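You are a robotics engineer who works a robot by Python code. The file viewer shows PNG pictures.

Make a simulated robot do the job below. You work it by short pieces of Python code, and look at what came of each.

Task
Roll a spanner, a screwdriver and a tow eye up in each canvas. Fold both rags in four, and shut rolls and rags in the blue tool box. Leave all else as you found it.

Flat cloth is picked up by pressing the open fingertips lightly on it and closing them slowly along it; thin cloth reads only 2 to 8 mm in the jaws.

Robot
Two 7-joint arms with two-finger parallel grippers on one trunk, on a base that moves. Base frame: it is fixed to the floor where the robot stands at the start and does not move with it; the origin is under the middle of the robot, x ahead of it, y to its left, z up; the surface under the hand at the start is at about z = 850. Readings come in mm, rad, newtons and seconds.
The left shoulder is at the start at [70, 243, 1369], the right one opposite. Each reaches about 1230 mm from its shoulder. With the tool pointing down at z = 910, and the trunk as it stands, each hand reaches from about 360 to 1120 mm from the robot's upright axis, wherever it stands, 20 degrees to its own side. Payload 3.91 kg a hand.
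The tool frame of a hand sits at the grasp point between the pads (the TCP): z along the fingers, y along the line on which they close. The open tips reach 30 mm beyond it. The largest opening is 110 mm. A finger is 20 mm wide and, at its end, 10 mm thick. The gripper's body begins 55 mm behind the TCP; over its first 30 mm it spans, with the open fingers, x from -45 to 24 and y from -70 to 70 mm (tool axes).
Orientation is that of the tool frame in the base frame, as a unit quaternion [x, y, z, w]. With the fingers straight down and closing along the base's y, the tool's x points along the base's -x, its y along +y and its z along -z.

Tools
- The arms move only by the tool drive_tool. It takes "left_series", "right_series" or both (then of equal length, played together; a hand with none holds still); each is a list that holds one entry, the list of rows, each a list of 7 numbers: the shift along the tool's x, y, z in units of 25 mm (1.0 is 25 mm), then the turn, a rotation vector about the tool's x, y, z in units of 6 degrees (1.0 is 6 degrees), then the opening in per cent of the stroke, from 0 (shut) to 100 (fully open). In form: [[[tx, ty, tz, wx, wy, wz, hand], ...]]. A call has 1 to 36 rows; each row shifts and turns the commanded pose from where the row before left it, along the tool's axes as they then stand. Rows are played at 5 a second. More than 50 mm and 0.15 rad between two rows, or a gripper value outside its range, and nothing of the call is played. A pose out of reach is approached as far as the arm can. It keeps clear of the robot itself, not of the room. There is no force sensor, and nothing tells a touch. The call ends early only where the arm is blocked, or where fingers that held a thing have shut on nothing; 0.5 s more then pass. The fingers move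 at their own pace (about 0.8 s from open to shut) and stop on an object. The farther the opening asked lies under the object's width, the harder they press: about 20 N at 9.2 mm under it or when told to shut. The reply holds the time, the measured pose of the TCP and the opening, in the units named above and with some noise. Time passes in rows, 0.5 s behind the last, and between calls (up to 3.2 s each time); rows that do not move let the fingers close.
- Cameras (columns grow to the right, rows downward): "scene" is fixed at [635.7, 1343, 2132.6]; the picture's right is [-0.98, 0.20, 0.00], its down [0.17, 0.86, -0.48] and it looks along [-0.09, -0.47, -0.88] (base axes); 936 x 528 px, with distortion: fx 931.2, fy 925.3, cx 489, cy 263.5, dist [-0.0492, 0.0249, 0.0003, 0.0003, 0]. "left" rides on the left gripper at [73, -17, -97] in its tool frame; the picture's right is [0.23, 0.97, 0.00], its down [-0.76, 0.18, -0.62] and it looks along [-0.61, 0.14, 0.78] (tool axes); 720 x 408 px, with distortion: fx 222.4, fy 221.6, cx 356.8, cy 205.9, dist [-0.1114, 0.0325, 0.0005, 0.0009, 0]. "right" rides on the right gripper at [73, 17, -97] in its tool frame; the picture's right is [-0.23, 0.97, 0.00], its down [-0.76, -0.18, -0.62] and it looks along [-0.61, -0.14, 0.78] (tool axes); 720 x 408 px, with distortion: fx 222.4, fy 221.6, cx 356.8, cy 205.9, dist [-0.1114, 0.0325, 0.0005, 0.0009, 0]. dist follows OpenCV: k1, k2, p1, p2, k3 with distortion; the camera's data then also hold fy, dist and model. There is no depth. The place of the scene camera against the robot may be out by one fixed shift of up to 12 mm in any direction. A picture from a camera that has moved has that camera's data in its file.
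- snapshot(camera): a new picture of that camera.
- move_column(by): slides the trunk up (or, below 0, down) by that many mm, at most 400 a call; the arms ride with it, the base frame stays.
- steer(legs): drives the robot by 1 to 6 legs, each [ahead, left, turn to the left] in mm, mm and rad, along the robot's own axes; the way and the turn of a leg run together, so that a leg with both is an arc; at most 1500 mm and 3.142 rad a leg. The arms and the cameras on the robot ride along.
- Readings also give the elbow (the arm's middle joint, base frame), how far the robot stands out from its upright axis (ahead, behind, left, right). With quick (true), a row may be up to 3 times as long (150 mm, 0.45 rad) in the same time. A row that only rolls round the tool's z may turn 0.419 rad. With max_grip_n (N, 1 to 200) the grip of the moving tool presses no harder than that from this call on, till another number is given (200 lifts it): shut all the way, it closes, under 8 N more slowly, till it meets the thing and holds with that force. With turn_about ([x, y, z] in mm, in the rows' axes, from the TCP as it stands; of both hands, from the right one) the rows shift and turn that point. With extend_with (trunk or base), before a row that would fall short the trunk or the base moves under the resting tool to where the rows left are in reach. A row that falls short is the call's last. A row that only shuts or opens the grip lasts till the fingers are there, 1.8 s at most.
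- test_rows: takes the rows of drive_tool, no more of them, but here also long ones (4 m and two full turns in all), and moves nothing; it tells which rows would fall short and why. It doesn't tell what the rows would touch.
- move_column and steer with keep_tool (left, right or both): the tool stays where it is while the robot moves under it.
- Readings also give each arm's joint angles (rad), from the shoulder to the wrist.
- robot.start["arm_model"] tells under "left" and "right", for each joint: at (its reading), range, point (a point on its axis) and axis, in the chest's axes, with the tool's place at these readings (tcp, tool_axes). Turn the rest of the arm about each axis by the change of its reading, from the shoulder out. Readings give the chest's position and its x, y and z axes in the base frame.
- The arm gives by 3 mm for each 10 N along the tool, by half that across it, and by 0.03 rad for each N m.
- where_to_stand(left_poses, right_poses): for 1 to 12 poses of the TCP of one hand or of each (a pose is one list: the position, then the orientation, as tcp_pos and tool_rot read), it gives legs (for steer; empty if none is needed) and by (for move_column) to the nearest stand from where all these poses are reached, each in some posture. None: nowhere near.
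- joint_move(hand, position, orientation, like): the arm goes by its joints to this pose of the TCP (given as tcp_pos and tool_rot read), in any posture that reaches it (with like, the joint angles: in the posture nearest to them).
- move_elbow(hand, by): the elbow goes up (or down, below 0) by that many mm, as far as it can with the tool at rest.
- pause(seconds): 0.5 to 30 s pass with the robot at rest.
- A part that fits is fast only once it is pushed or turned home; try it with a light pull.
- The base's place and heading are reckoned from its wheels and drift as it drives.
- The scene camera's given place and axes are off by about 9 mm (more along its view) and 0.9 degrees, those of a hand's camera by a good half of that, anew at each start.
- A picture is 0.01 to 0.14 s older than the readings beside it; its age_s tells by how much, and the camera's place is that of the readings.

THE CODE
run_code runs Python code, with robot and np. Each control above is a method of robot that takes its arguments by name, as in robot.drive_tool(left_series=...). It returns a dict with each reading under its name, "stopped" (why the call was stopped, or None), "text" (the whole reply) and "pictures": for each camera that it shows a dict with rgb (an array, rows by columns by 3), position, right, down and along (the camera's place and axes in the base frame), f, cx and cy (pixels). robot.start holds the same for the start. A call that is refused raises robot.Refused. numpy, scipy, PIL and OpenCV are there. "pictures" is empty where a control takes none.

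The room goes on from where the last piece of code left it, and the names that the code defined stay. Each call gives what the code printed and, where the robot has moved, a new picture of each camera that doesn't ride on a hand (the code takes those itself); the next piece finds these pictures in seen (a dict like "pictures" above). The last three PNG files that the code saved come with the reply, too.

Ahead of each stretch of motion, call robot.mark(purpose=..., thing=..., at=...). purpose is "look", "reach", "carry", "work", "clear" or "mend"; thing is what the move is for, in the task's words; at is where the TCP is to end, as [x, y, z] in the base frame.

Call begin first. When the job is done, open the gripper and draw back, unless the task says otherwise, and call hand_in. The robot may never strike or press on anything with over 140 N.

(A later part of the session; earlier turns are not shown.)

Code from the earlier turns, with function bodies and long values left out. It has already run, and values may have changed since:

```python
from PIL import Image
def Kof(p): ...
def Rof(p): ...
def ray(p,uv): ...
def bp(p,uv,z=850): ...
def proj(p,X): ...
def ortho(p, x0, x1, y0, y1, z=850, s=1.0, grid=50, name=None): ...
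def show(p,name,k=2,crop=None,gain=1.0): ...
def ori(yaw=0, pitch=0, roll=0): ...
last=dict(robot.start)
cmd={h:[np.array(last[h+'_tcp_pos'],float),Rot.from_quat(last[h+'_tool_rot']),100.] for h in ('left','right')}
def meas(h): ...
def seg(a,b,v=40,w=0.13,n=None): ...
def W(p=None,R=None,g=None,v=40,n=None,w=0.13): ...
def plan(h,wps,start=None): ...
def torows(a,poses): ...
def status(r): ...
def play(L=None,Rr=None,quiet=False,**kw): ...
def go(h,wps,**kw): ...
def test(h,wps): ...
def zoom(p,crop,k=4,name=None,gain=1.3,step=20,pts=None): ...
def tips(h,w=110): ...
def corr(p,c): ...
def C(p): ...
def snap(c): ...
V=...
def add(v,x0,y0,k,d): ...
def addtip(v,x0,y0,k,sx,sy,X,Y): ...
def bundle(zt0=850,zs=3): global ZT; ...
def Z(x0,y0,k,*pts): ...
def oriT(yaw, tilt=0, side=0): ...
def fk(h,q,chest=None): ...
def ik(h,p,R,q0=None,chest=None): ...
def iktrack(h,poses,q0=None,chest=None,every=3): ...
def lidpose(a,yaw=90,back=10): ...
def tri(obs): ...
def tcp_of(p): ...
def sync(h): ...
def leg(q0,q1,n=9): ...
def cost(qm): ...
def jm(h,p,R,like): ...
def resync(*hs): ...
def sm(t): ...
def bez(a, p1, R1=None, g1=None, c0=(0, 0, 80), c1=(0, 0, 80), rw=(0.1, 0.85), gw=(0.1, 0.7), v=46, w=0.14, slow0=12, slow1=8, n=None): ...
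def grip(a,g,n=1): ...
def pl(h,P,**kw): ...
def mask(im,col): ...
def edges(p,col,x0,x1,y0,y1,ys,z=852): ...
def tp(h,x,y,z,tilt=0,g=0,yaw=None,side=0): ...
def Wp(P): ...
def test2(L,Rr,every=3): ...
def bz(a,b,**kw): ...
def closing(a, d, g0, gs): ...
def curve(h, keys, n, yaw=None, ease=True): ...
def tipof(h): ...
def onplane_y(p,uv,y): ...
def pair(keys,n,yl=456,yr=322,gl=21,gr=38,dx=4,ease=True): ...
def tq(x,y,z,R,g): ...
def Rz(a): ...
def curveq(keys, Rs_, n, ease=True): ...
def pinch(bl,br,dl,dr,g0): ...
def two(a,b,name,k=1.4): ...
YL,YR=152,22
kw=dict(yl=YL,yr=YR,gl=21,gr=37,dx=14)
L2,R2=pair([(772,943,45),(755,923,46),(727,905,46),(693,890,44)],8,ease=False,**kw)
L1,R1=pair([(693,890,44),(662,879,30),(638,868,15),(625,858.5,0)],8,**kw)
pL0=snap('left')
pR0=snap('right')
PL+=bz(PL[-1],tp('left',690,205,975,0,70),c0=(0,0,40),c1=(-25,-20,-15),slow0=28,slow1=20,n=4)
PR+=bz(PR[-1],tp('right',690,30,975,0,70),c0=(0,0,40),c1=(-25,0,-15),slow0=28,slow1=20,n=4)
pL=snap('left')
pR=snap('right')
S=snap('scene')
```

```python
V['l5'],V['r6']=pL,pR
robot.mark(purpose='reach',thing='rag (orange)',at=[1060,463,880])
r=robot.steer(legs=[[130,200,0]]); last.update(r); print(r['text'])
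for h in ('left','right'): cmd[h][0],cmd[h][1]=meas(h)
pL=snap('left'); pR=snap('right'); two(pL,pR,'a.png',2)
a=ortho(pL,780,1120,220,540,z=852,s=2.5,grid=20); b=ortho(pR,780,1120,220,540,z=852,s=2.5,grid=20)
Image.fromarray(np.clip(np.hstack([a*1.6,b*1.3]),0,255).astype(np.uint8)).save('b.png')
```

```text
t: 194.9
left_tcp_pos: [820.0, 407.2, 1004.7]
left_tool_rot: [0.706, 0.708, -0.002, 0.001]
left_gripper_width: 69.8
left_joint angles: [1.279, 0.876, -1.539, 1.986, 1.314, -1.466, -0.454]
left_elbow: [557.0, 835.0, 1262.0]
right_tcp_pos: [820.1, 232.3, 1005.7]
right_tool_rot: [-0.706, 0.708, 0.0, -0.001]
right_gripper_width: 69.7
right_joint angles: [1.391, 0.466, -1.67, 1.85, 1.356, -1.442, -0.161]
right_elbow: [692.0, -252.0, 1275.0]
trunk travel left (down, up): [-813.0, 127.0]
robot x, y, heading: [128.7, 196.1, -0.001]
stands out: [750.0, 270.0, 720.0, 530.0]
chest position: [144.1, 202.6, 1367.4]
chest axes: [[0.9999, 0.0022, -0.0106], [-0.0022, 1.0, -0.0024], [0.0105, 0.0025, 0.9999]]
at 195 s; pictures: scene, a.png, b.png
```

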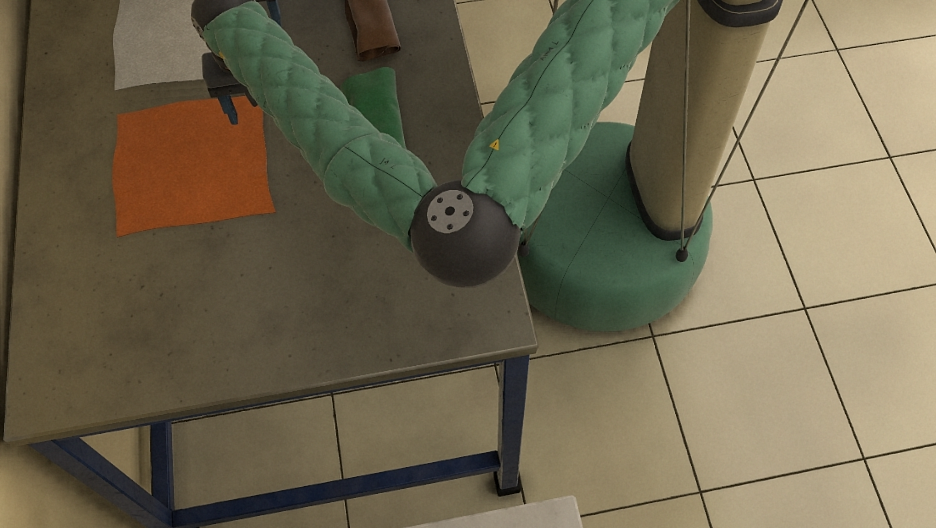

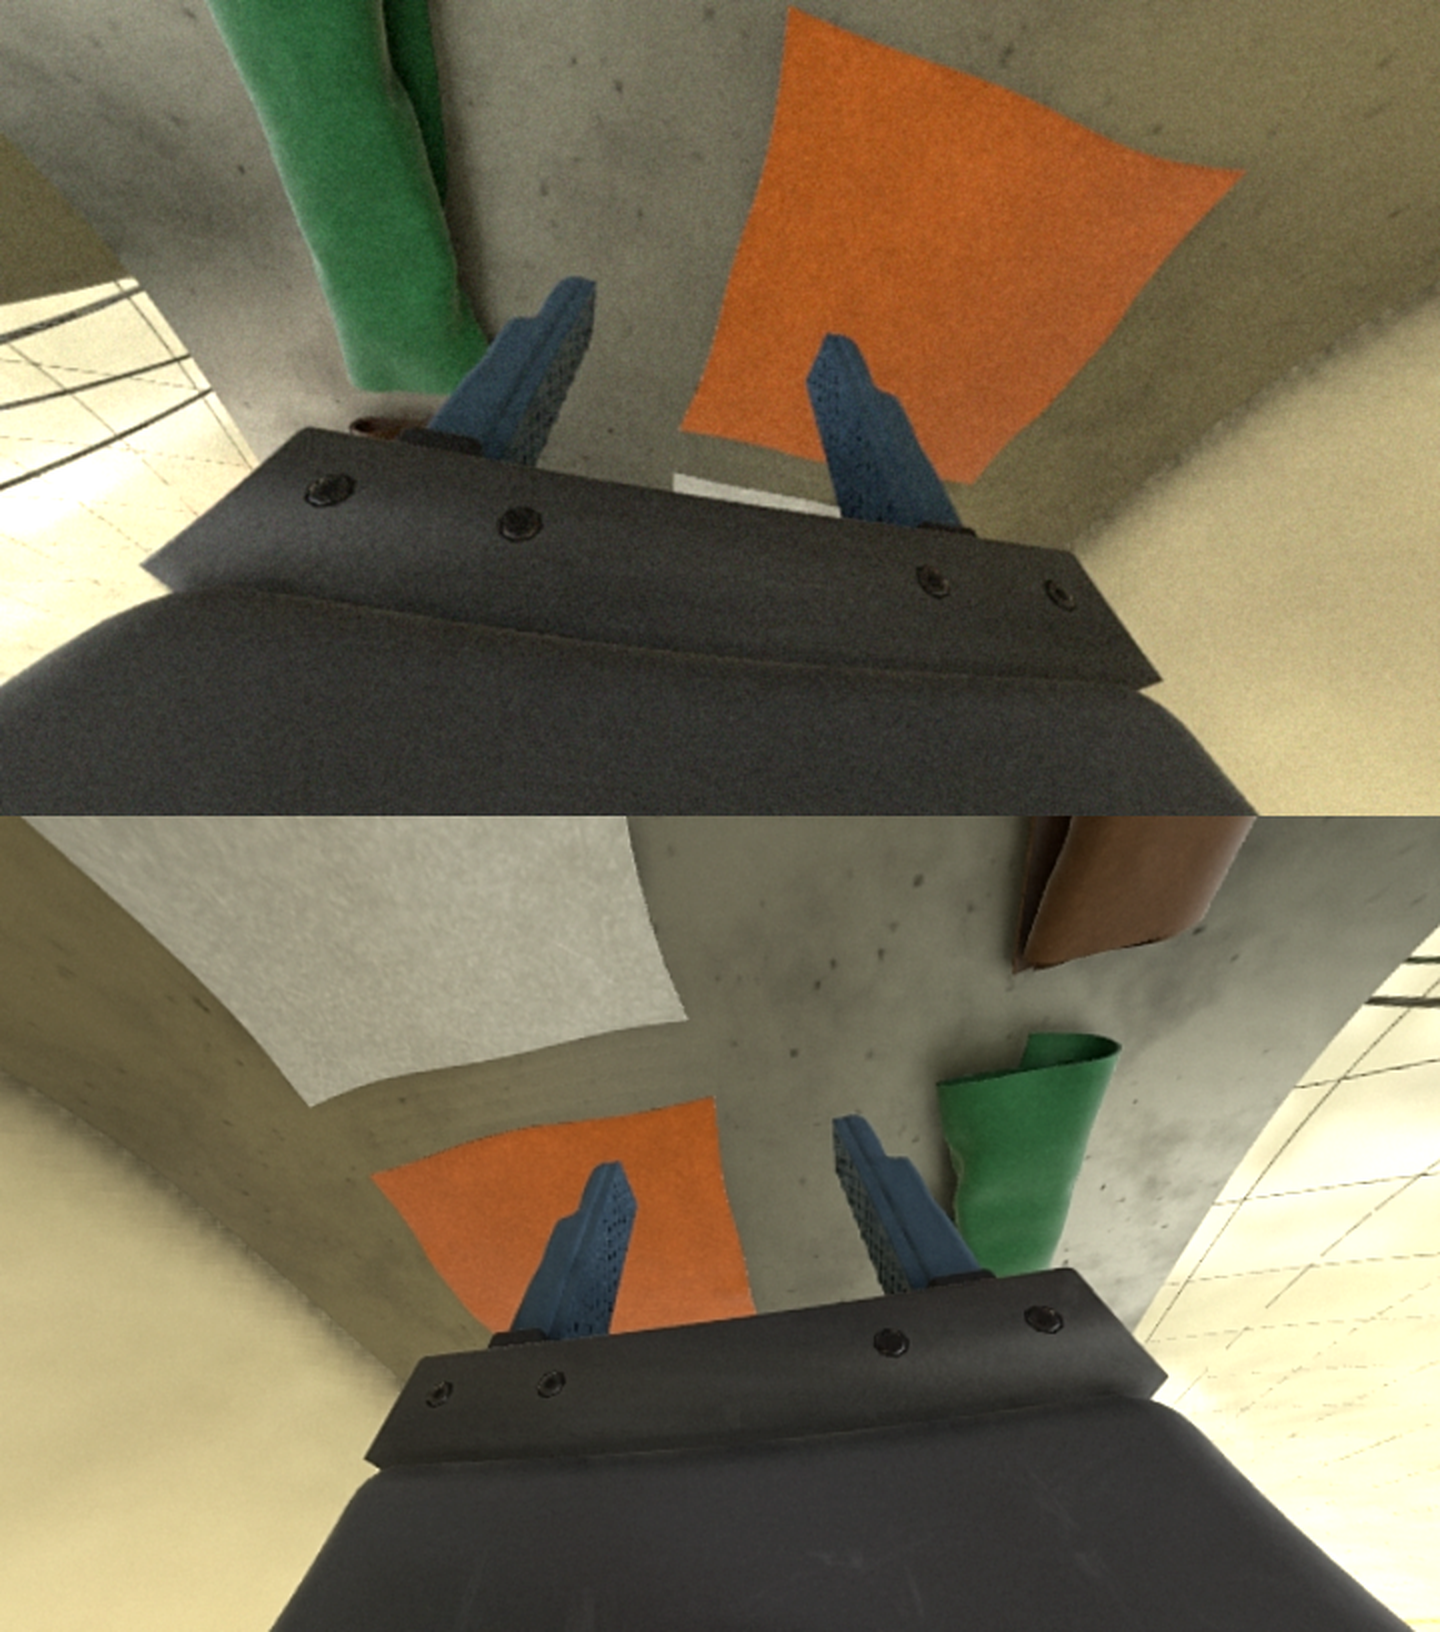

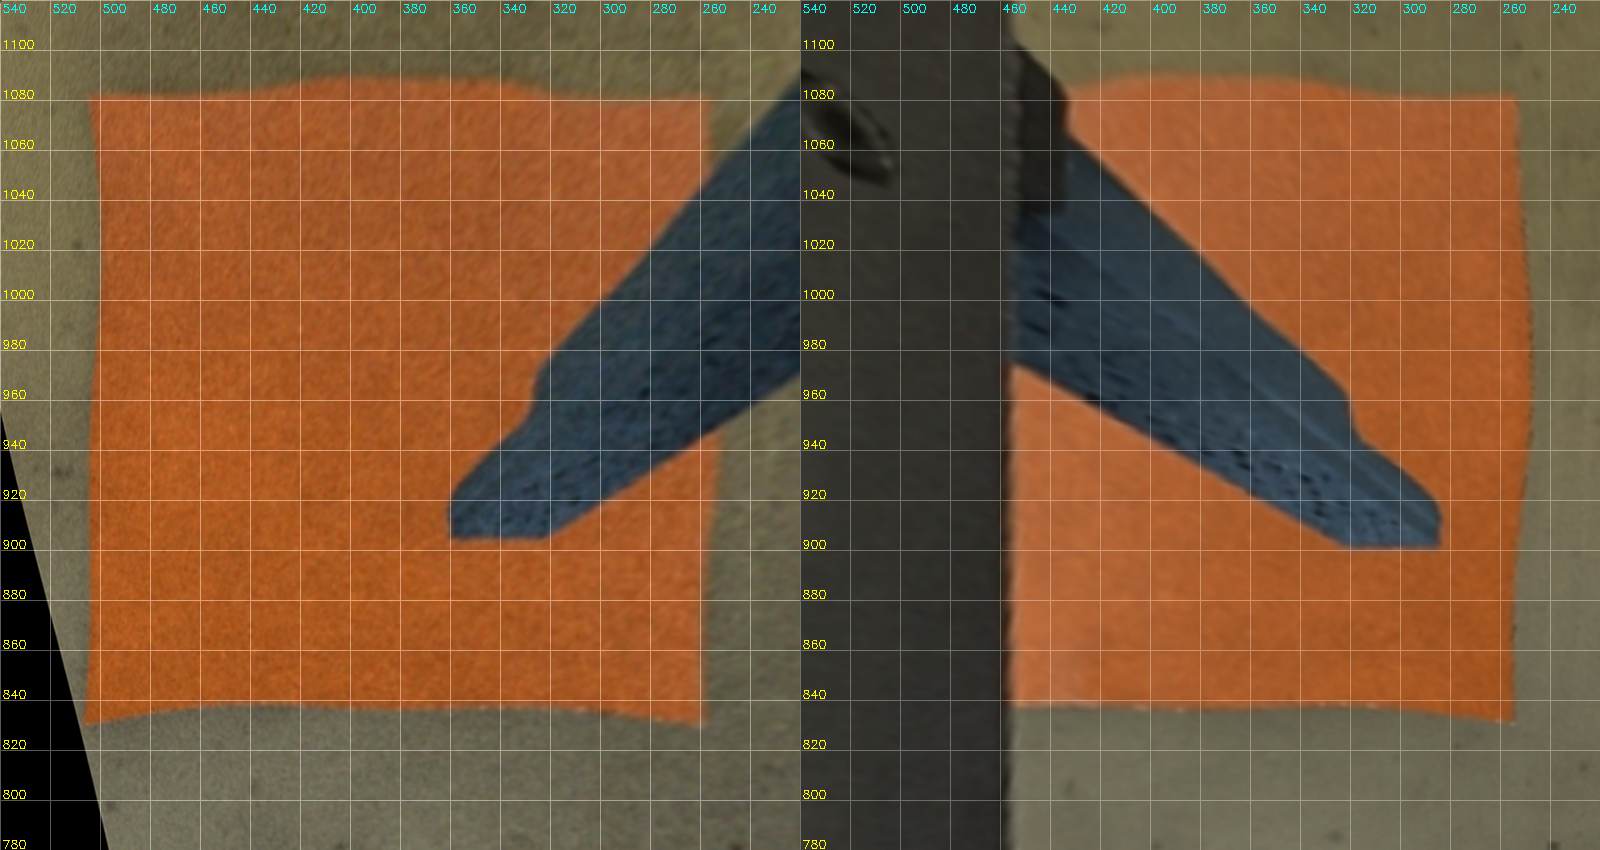

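```python
YL,YR=472,288
bl=tp('left',1058.5,YL,856,0,36); br=tp('right',1058.5,YR,856,0,36)
PL=bz(cmd['left'],bl,c0=(100,25,0),c1=(0,0,70),slow0=20,slow1=6); PR=bz(cmd['right'],br,c0=(100,25,0),c1=(0,0,70),slow0=20,slow1=6,n=len(PL))
if test2(PL,PR,2):
    r=play(PL,PR)
    pL=snap('left'); pR=snap('right')
    a=ortho(pL,980,1120,400,540,z=852,s=4,grid=20); b=ortho(pR,980,1120,220,360,z=852,s=4,grid=20)
    Image.fromarray(np.clip(np.hstack([a*1.6,b*1.3]),0,255).astype(np.uint8)).save('b.png')
```

```text
every row is in reach
t=197.9 stopped=None
 left: [1058.2  470.6  886.8] err [-0.3 -1.4  0.8] 0.3deg w=35.8 q=[1.229, 0.62, -1.531, 1.239, 1.342, -1.321, -0.93] el=[634.0, 726.0, 1215.0]
 right: [1057.6  287.1  886.1] err [-0.9 -0.9  0.1] 0.2deg w=35.6 q=[1.29, 0.129, -1.651, 1.004, 1.386, -1.314, -0.656] el=[719.0, -75.0, 1215.0]
at 198 s; pictures: scene, b.png
```

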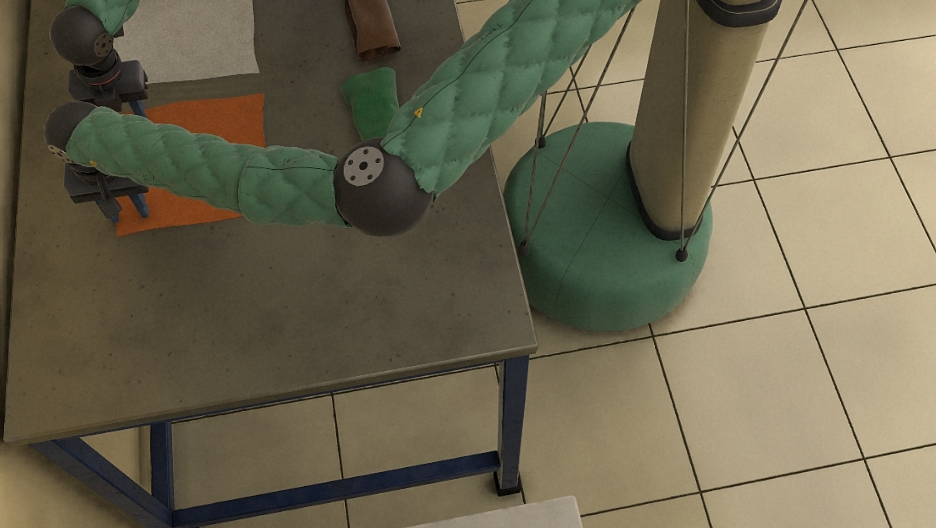

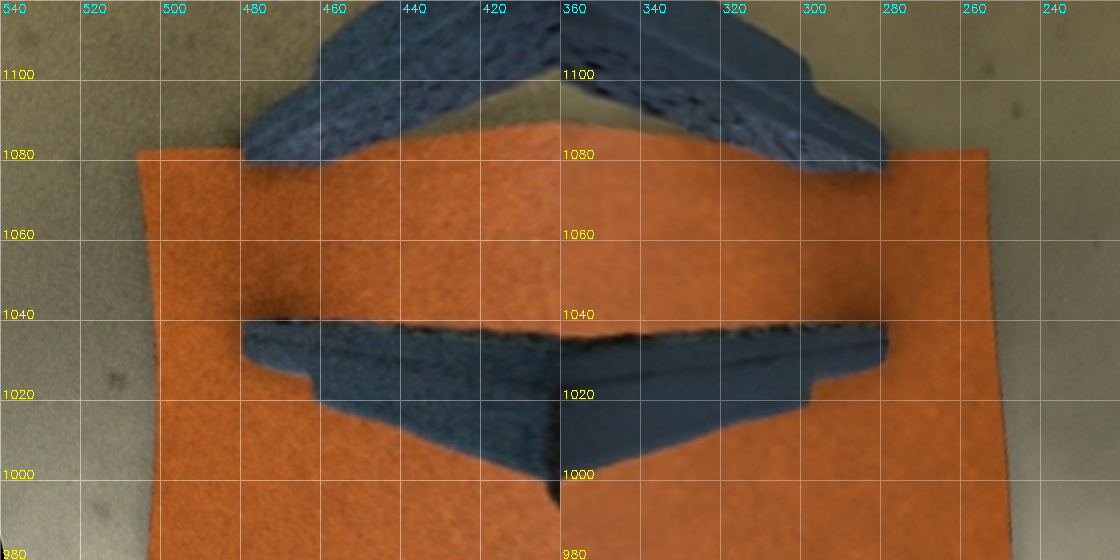

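```python
ok=pinch(tp('left',1058.5,YL+1,848.7,0,36),tp('right',1059,YR+.5,849,0,36),[-.9,0,0],[-.9,0,0],36)
pL=snap('left'); pR=snap('right'); two(pL,pR,'a.png',1.6)
S=snap('scene')
```

```text
t=200.3 stopped=None
 left: [1042.9  471.3  881.7] err [ 0.6 -1.7  3. ] 0.2deg w=0.0 q=[1.216, 0.641, -1.527, 1.279, 1.332, -1.318, -0.911] el=[627.0, 736.0, 1211.0]
 right: [1041.9  289.   881.9] err [-0.9  0.5  2.9] 0.3deg w=7.4 q=[1.286, 0.145, -1.662, 1.052, 1.377, -1.309, -0.627] el=[718.0, -84.0, 1213.0]
at 200 s; pictures: scene, a.png
```

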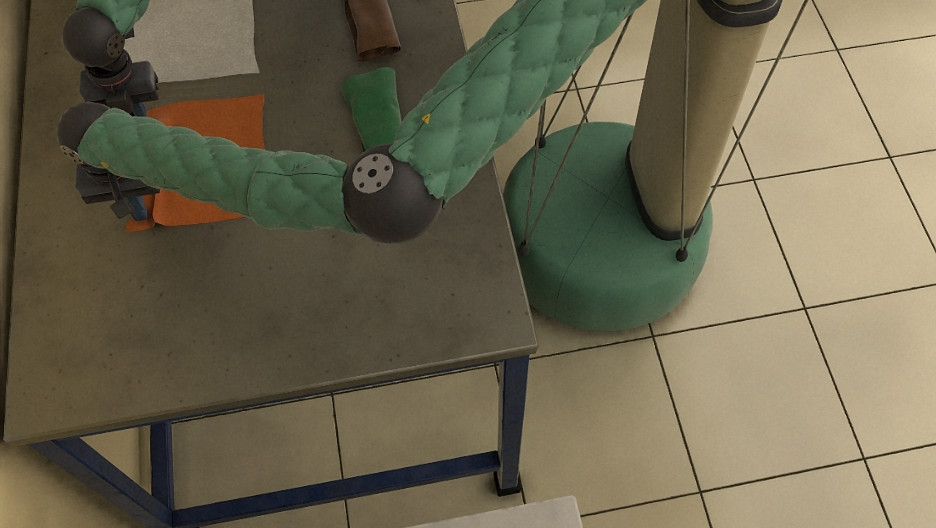

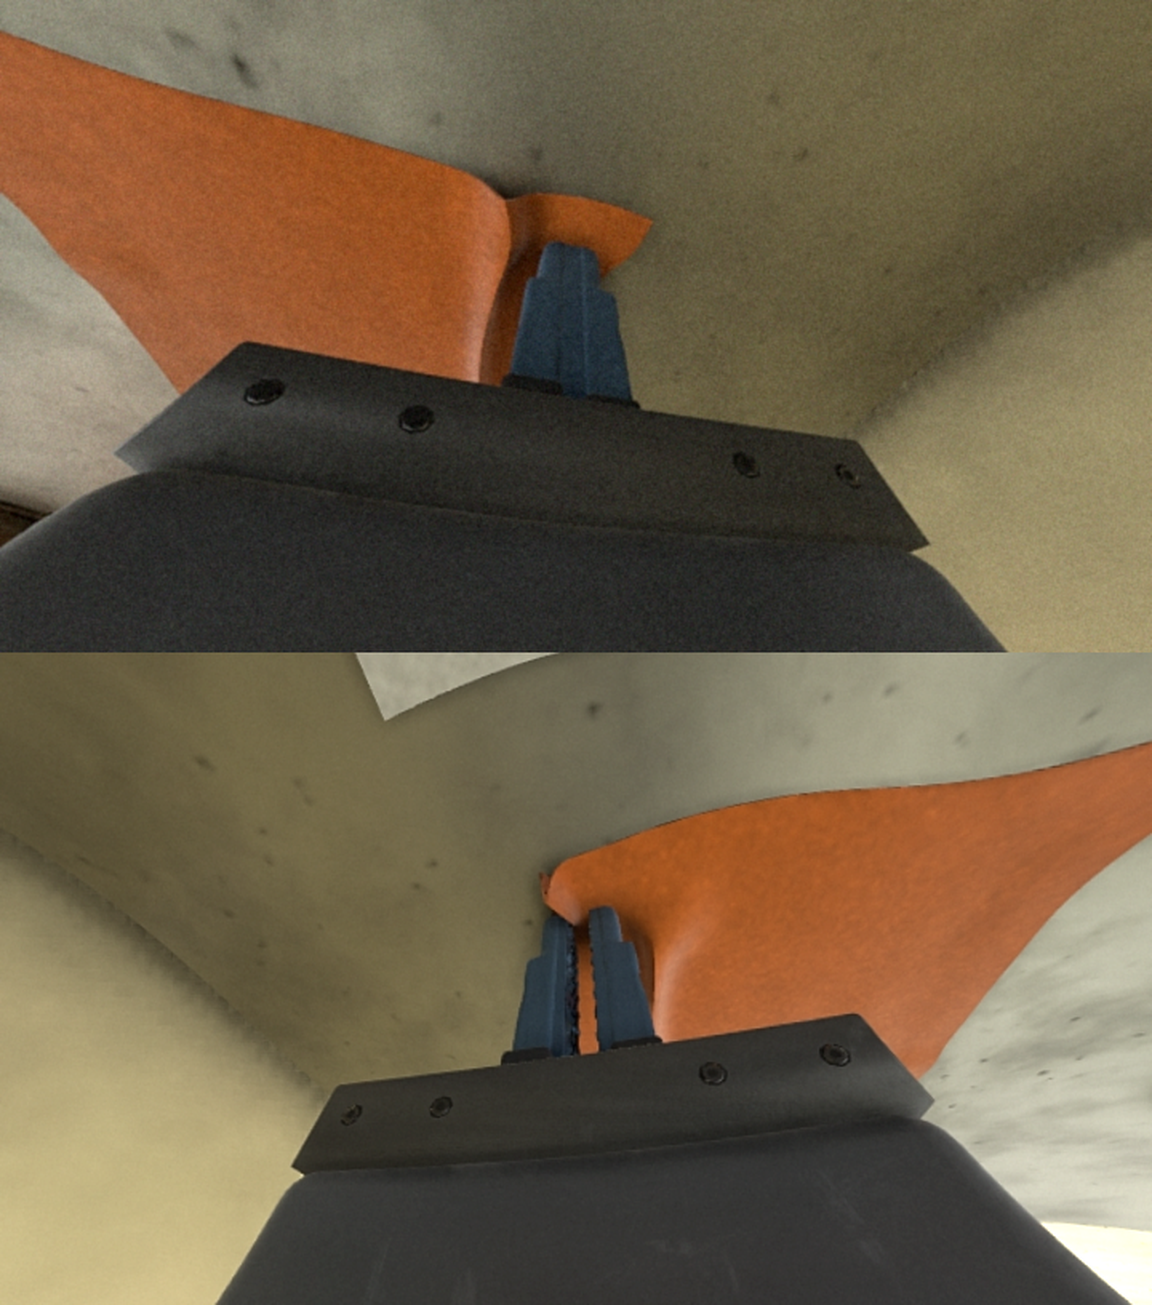

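```python
robot.mark(purpose='mend',thing='rag (orange), far edge: pinch again',at=[1036,472,879])
P=[tp('left',1043,YL+1,858,0,0),tp('left',1048,YL+1,864,0,26),tp('left',1053,YL+1,860,0,46)]
r=pl('left',P)
pL=snap('left'); show(pL,'a.png',1.6,gain=1.5)
a=ortho(pL,980,1120,400,540,z=852,s=5,grid=10); Image.fromarray(np.clip(a*1.6,0,255).astype(np.uint8)).save('b.png')
```

```text
t=201.3 stopped=None
 left: [1052.9  471.8  890.9] err [-0.1 -1.2  0.9] 0.3deg w=46.4 q=[1.234, 0.632, -1.536, 1.258, 1.349, -1.321, -0.925] el=[632.0, 732.0, 1218.0]
 right: [1042.   289.   881.9] err [-0.8  0.5  2.9] 0.2deg w=7.2 q=[1.286, 0.145, -1.662, 1.054, 1.377, -1.309, -0.625] el=[718.0, -84.0, 1214.0]
at 201 s; pictures: scene, a.png, b.png
```

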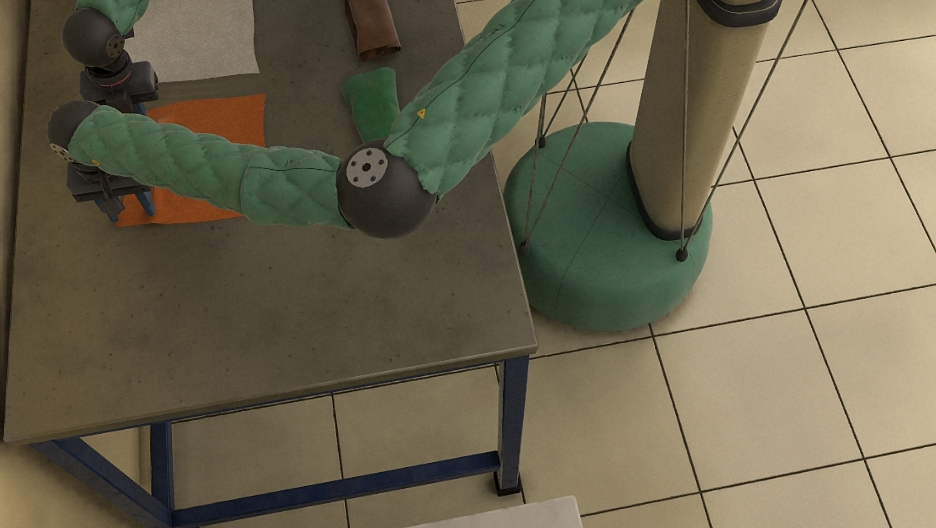

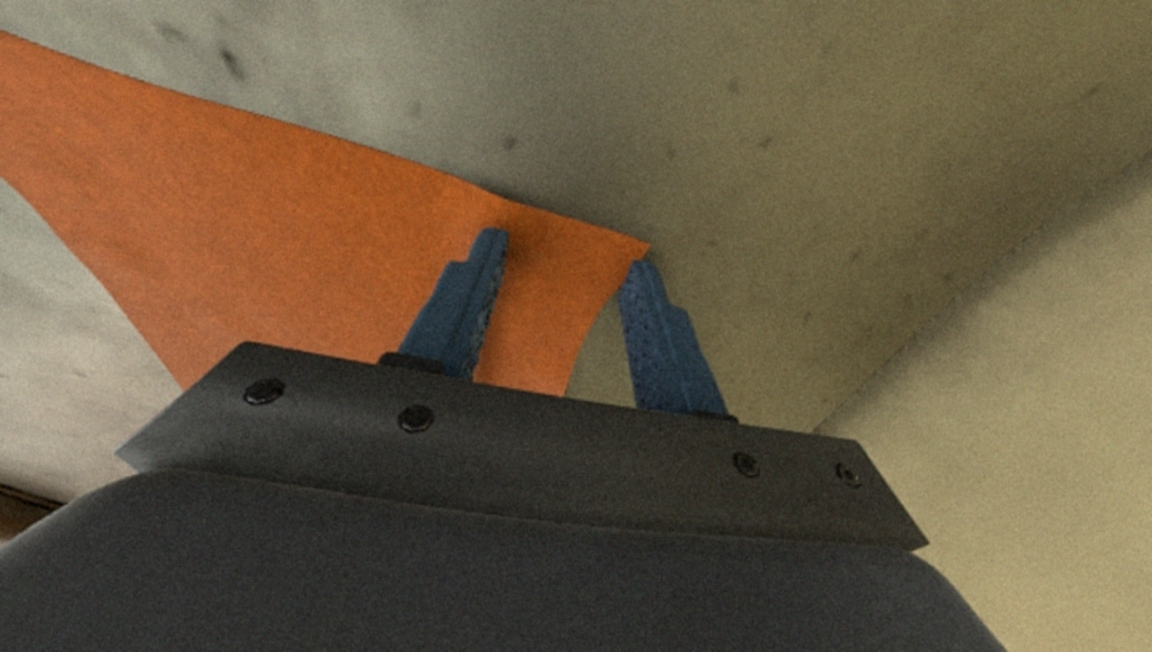

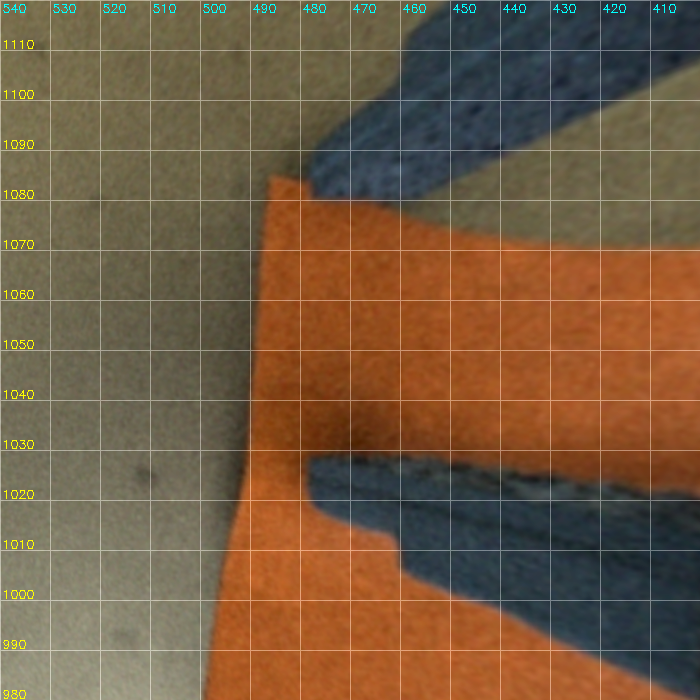

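```python
b=tp('left',1049,464,848.6,0,46)
P=[tp('left',1049,464,856,0,46),b,b]+closing(b,[-.8,0,0],46,[41,36,31,26,21,16,11,6,0,0])
r=pl('left',P)
pL=snap('left'); pR=snap('right'); two(pL,pR,'a.png',1.6)
```

```text
t=204.4 stopped=None
 left: [1031.3  462.3  881.8] err [ 0.7 -1.7  3.2] 0.4deg w=2.5 q=[1.215, 0.649, -1.534, 1.318, 1.328, -1.316, -0.883] el=[624.0, 740.0, 1212.0]
 right: [1042.   288.9  881.9] err [-0.8  0.4  2.9] 0.2deg w=7.2 q=[1.286, 0.143, -1.662, 1.051, 1.379, -1.309, -0.627] el=[718.0, -83.0, 1213.0]
at 204 s; pictures: scene, a.png
```

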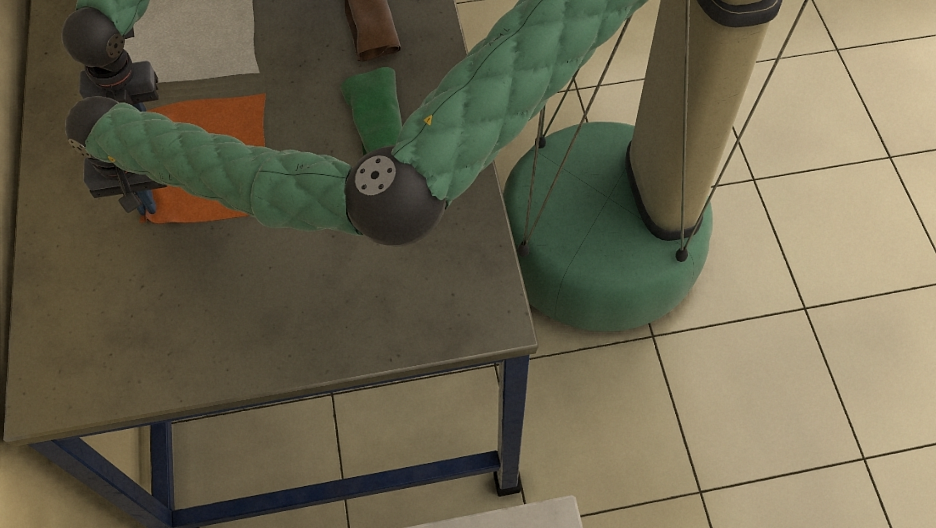

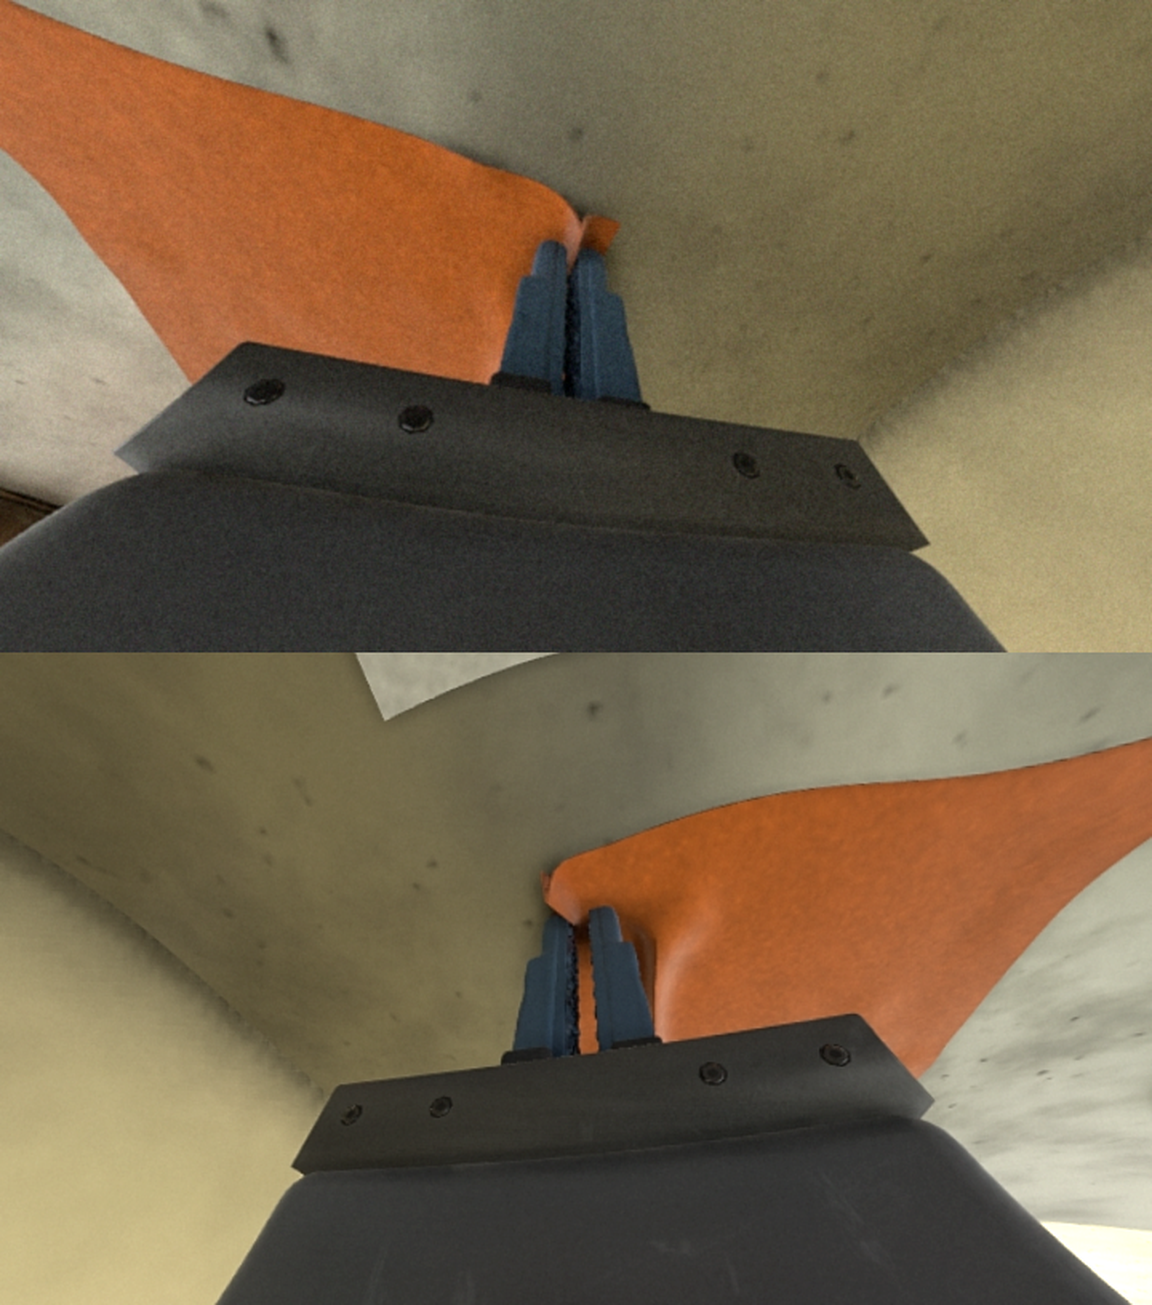

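```python
S=snap('scene')
a=ortho(pL,800,1100,380,540,z=852,s=3,grid=20); b=ortho(pR,800,1100,220,380,z=852,s=3,grid=20); c=ortho(S,800,1100,220,380,z=852,s=3,grid=20)
Image.fromarray(np.clip(np.hstack([a*1.6,b*1.3,c*1.3]),0,255).astype(np.uint8)).save('b.png')
```

```text
at 204 s; pictures: b.png
```

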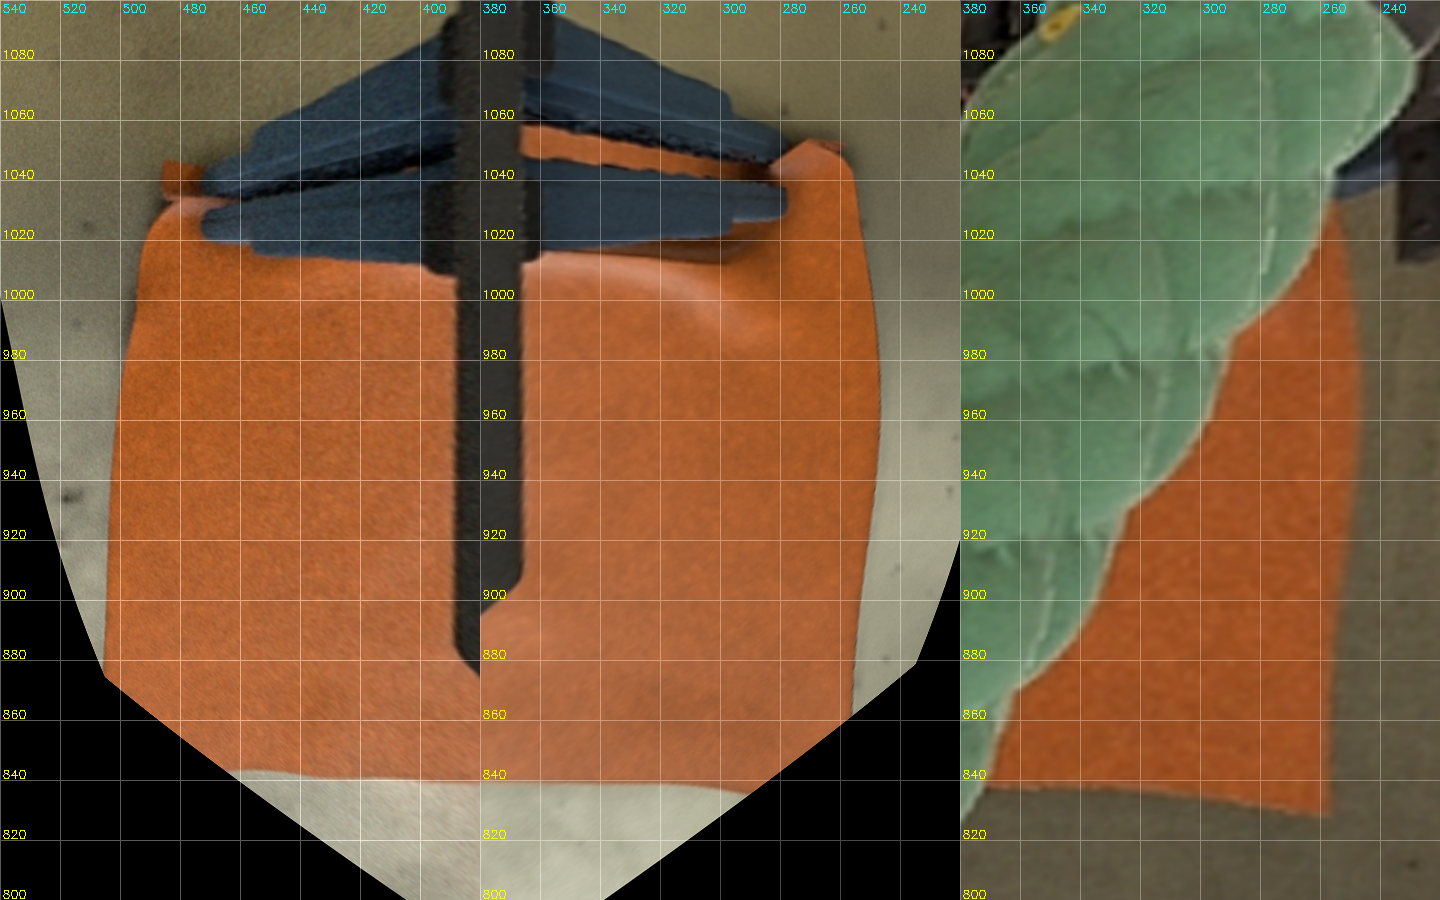

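```python
print(cmd)
print(tipof('left'),tipof('right'))
pS=snap('scene'); pL=snap('left'); pR=snap('right')
show(pS,'s.png',1.6)
two(pL,pR,'h.png',1.3)
```

```text
{'left': [array([1030.6,  464. ,  878.6]), Rotation.from_matrix(array([[-0.,  1.,  0.],
                            [ 1.,  0.,  0.],
                            [ 0.,  0., -1.]])), 0.0], 'right': [array([1042.8,  288.5,  879. ]), Rotation.from_matrix(array([[-0., -1.,  0.],
                            [-1.,  0.,  0.],
                            [-0.,  0., -1.]])), 0.0]}
[1030.6  464.   848.6] [1042.8  288.5  849. ]
at 204 s; pictures: s.png, h.png
```

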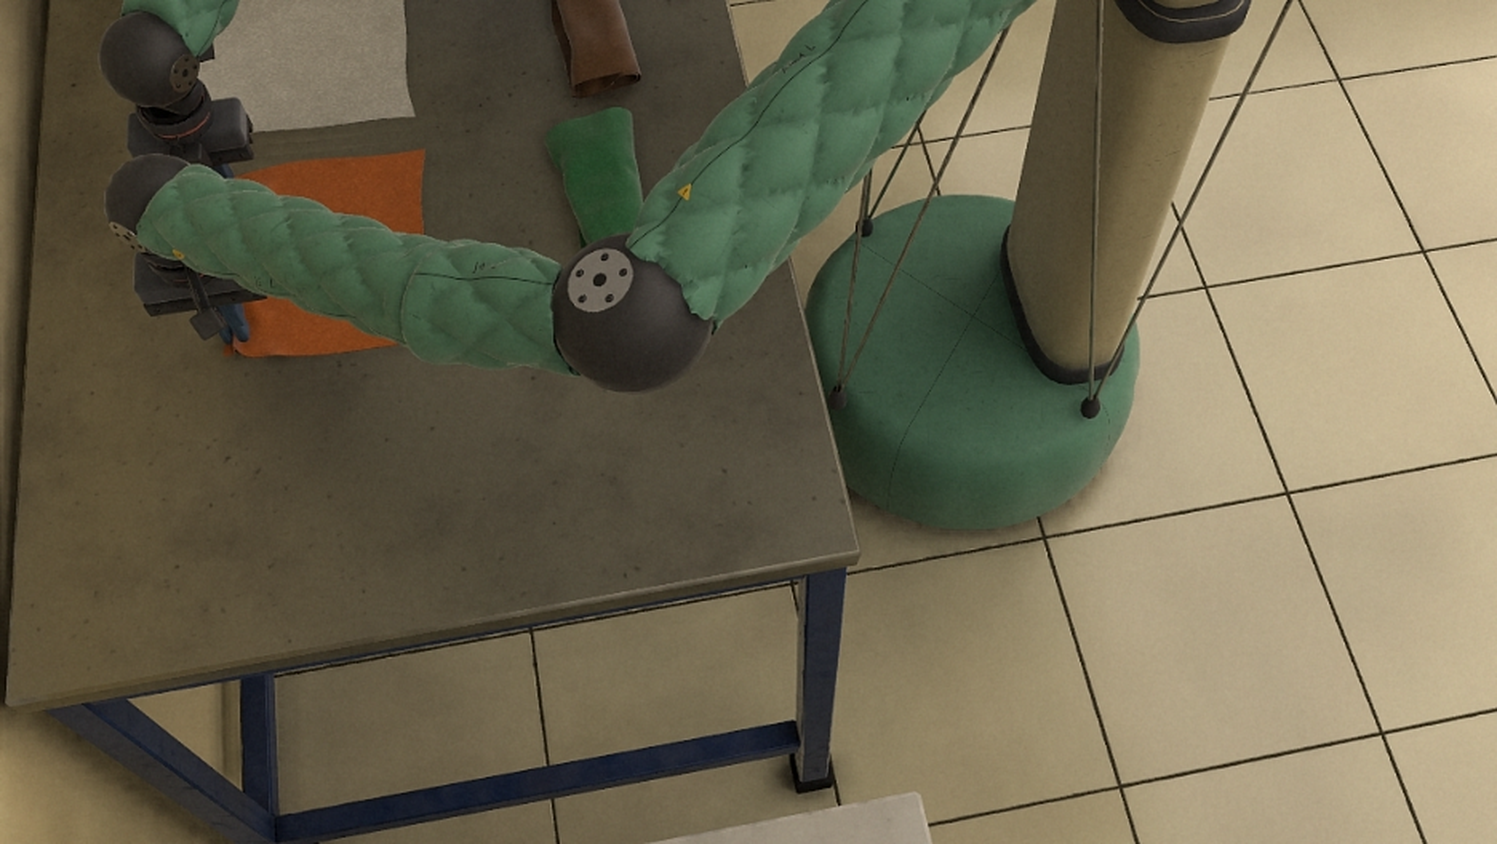

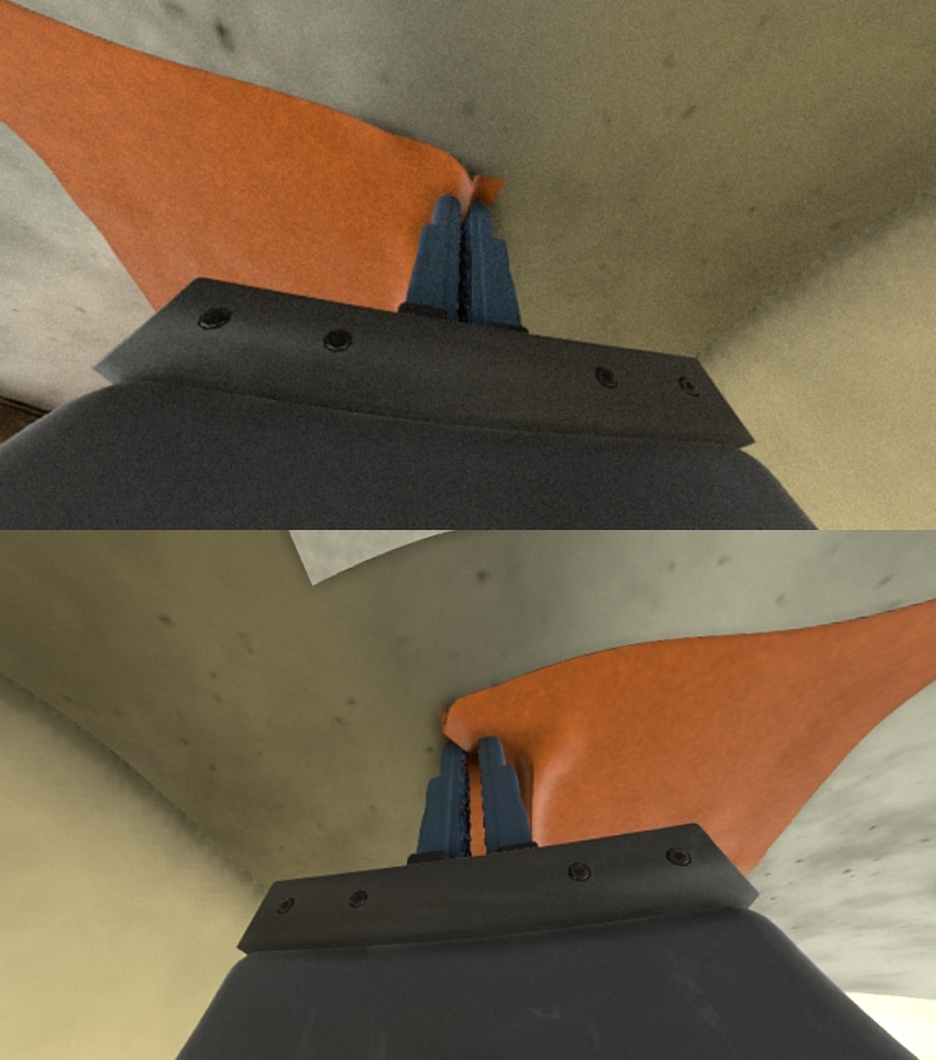

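```python
tl=tipof('left'); tr=tipof('right')
KL=[(tl[0],464,tl[2],0,0),(1024,469,888,4,0),(997,474,914,12,0),(957,477,918,22,0),(917,478,908,31,0),(893,478,886,37,0),(886,478,864,40,0)]
KR=[(tr[0],288.5,tr[2],0,0),(1033,289,892,4,0),(1001,290,920,12,0),(955,291,925,22,0),(908,291,913,31,0),(879,291,888,37,0),(870,291,864,40,0)]
PL=curve('left',KL,14); PR=curve('right',KR,14)
ok=test2(PL,PR,2)
if ok:
    robot.mark(purpose='work',thing='orange rag (first fold)',at=[float(v) for v in PR[-1][0]])
    r=play(PL,PR)
    pS=snap('scene'); pL=snap('left'); pR=snap('right')
    show(pS,'s.png',1.6)
    two(pL,pR,'h.png',1.3)
```

```text
every row is in reach
t=208.3 stopped=None
 left: [866.9 477.  887.7] err [ 0.2 -1.   0.7] 0.3deg w=2.5 q=[1.023, 0.991, -1.571, 1.993, 0.367, -1.028, -0.197] el=[477.0, 875.0, 1197.0]
 right: [850.6 289.6 887.6] err [-0.1 -1.4  0.6] 0.4deg w=2.3 q=[1.293, 0.33, -1.901, 1.824, 0.464, -1.339, 0.241] el=[700.0, -184.0, 1212.0]
at 209 s; pictures: scene, s.png, h.png
```

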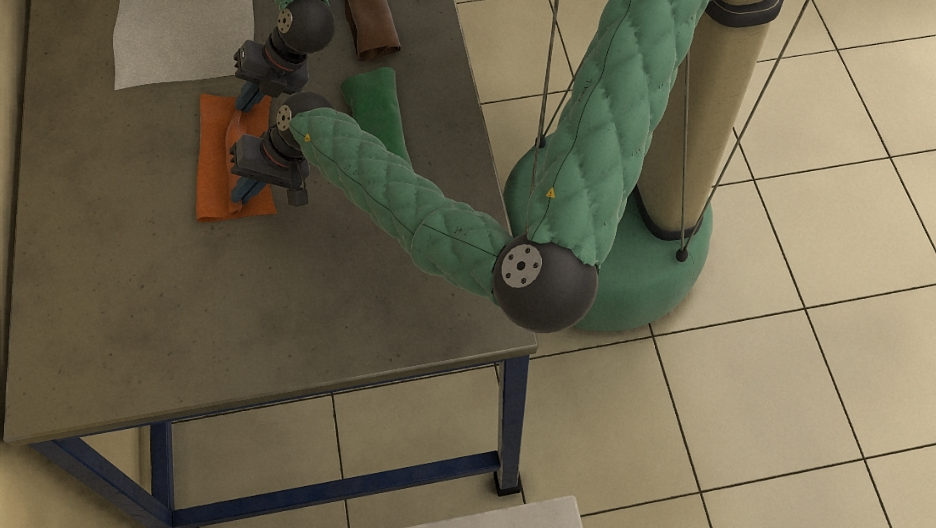

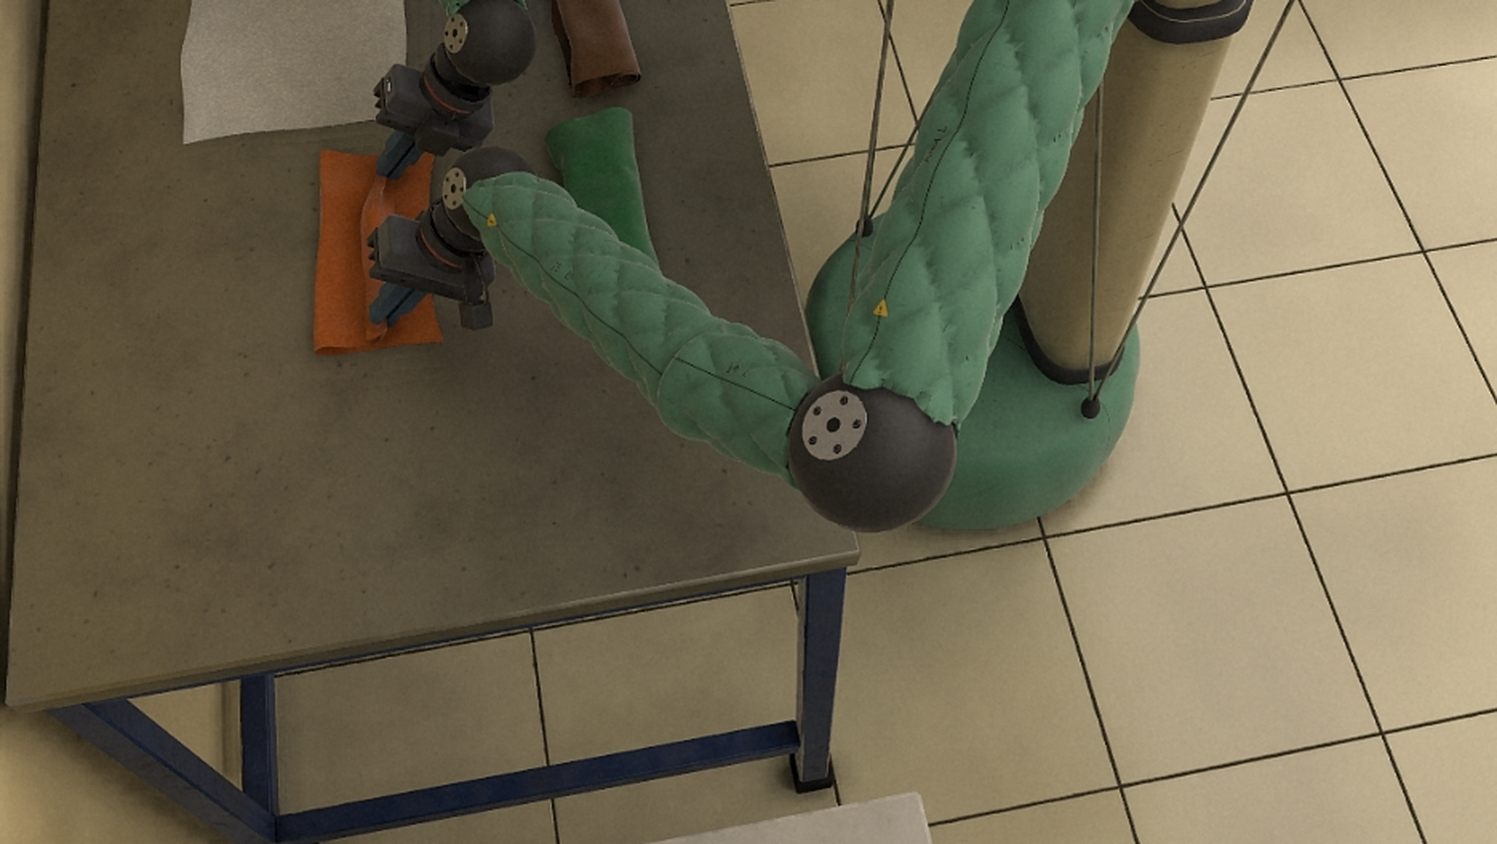

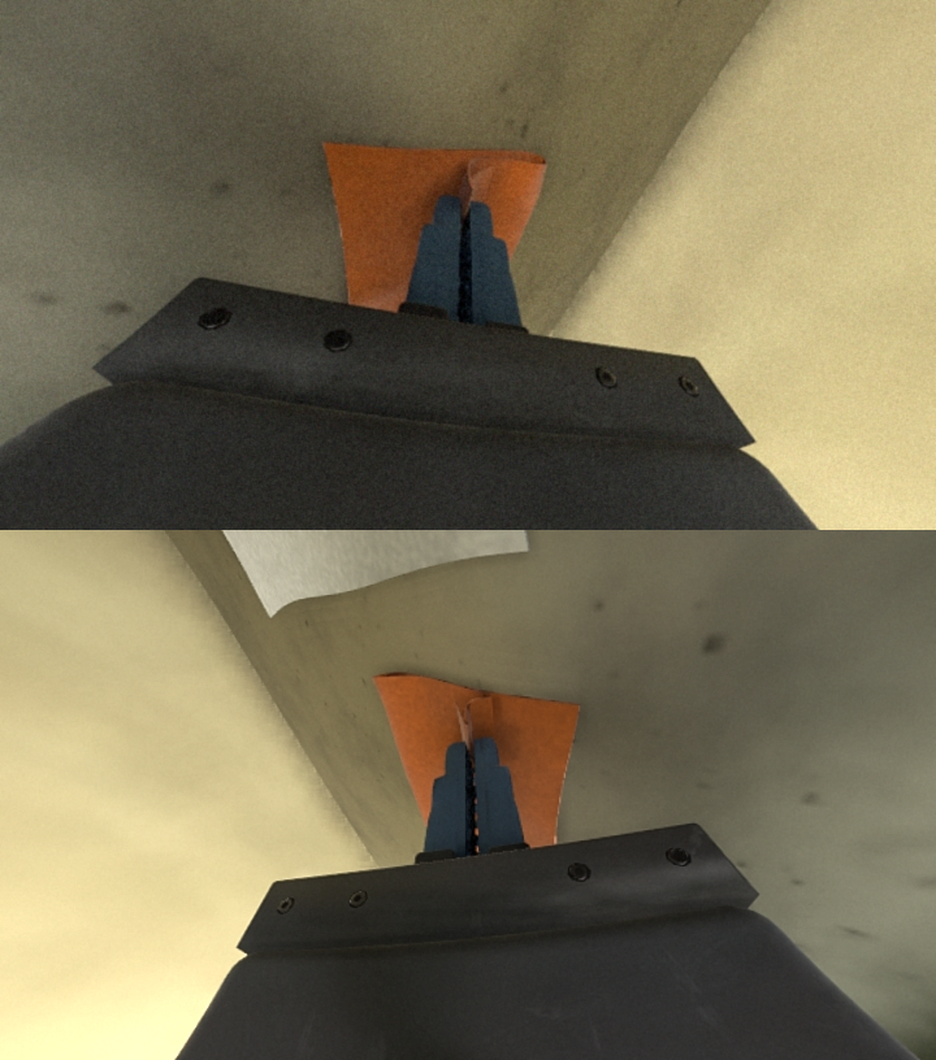

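```python
print(tipof('left'),tipof('right'),last['left_gripper_width'],last['right_gripper_width'])
pS=snap('scene'); pL=snap('left'); pR=snap('right')
a=ortho(pS,780,1020,220,540,z=852,s=2.2,grid=20)
b=ortho(pL,780,1020,400,560,z=852,s=2.2,grid=20)
c=ortho(pR,780,1020,200,360,z=852,s=2.2,grid=20)
Image.fromarray(np.clip(np.hstack([a,b,c])*1.4,0,255).astype(np.uint8)).save('o.png')
zoom(pL,(220,80,460,240),5,'zl.png',1.8)
zoom(pR,(250,80,490,240),5,'zr.png',1.6)
```

```text
[886. 478. 864.] [870. 291. 864.] 2.5 2.3
at 209 s; pictures: o.png, zl.png, zr.png
```

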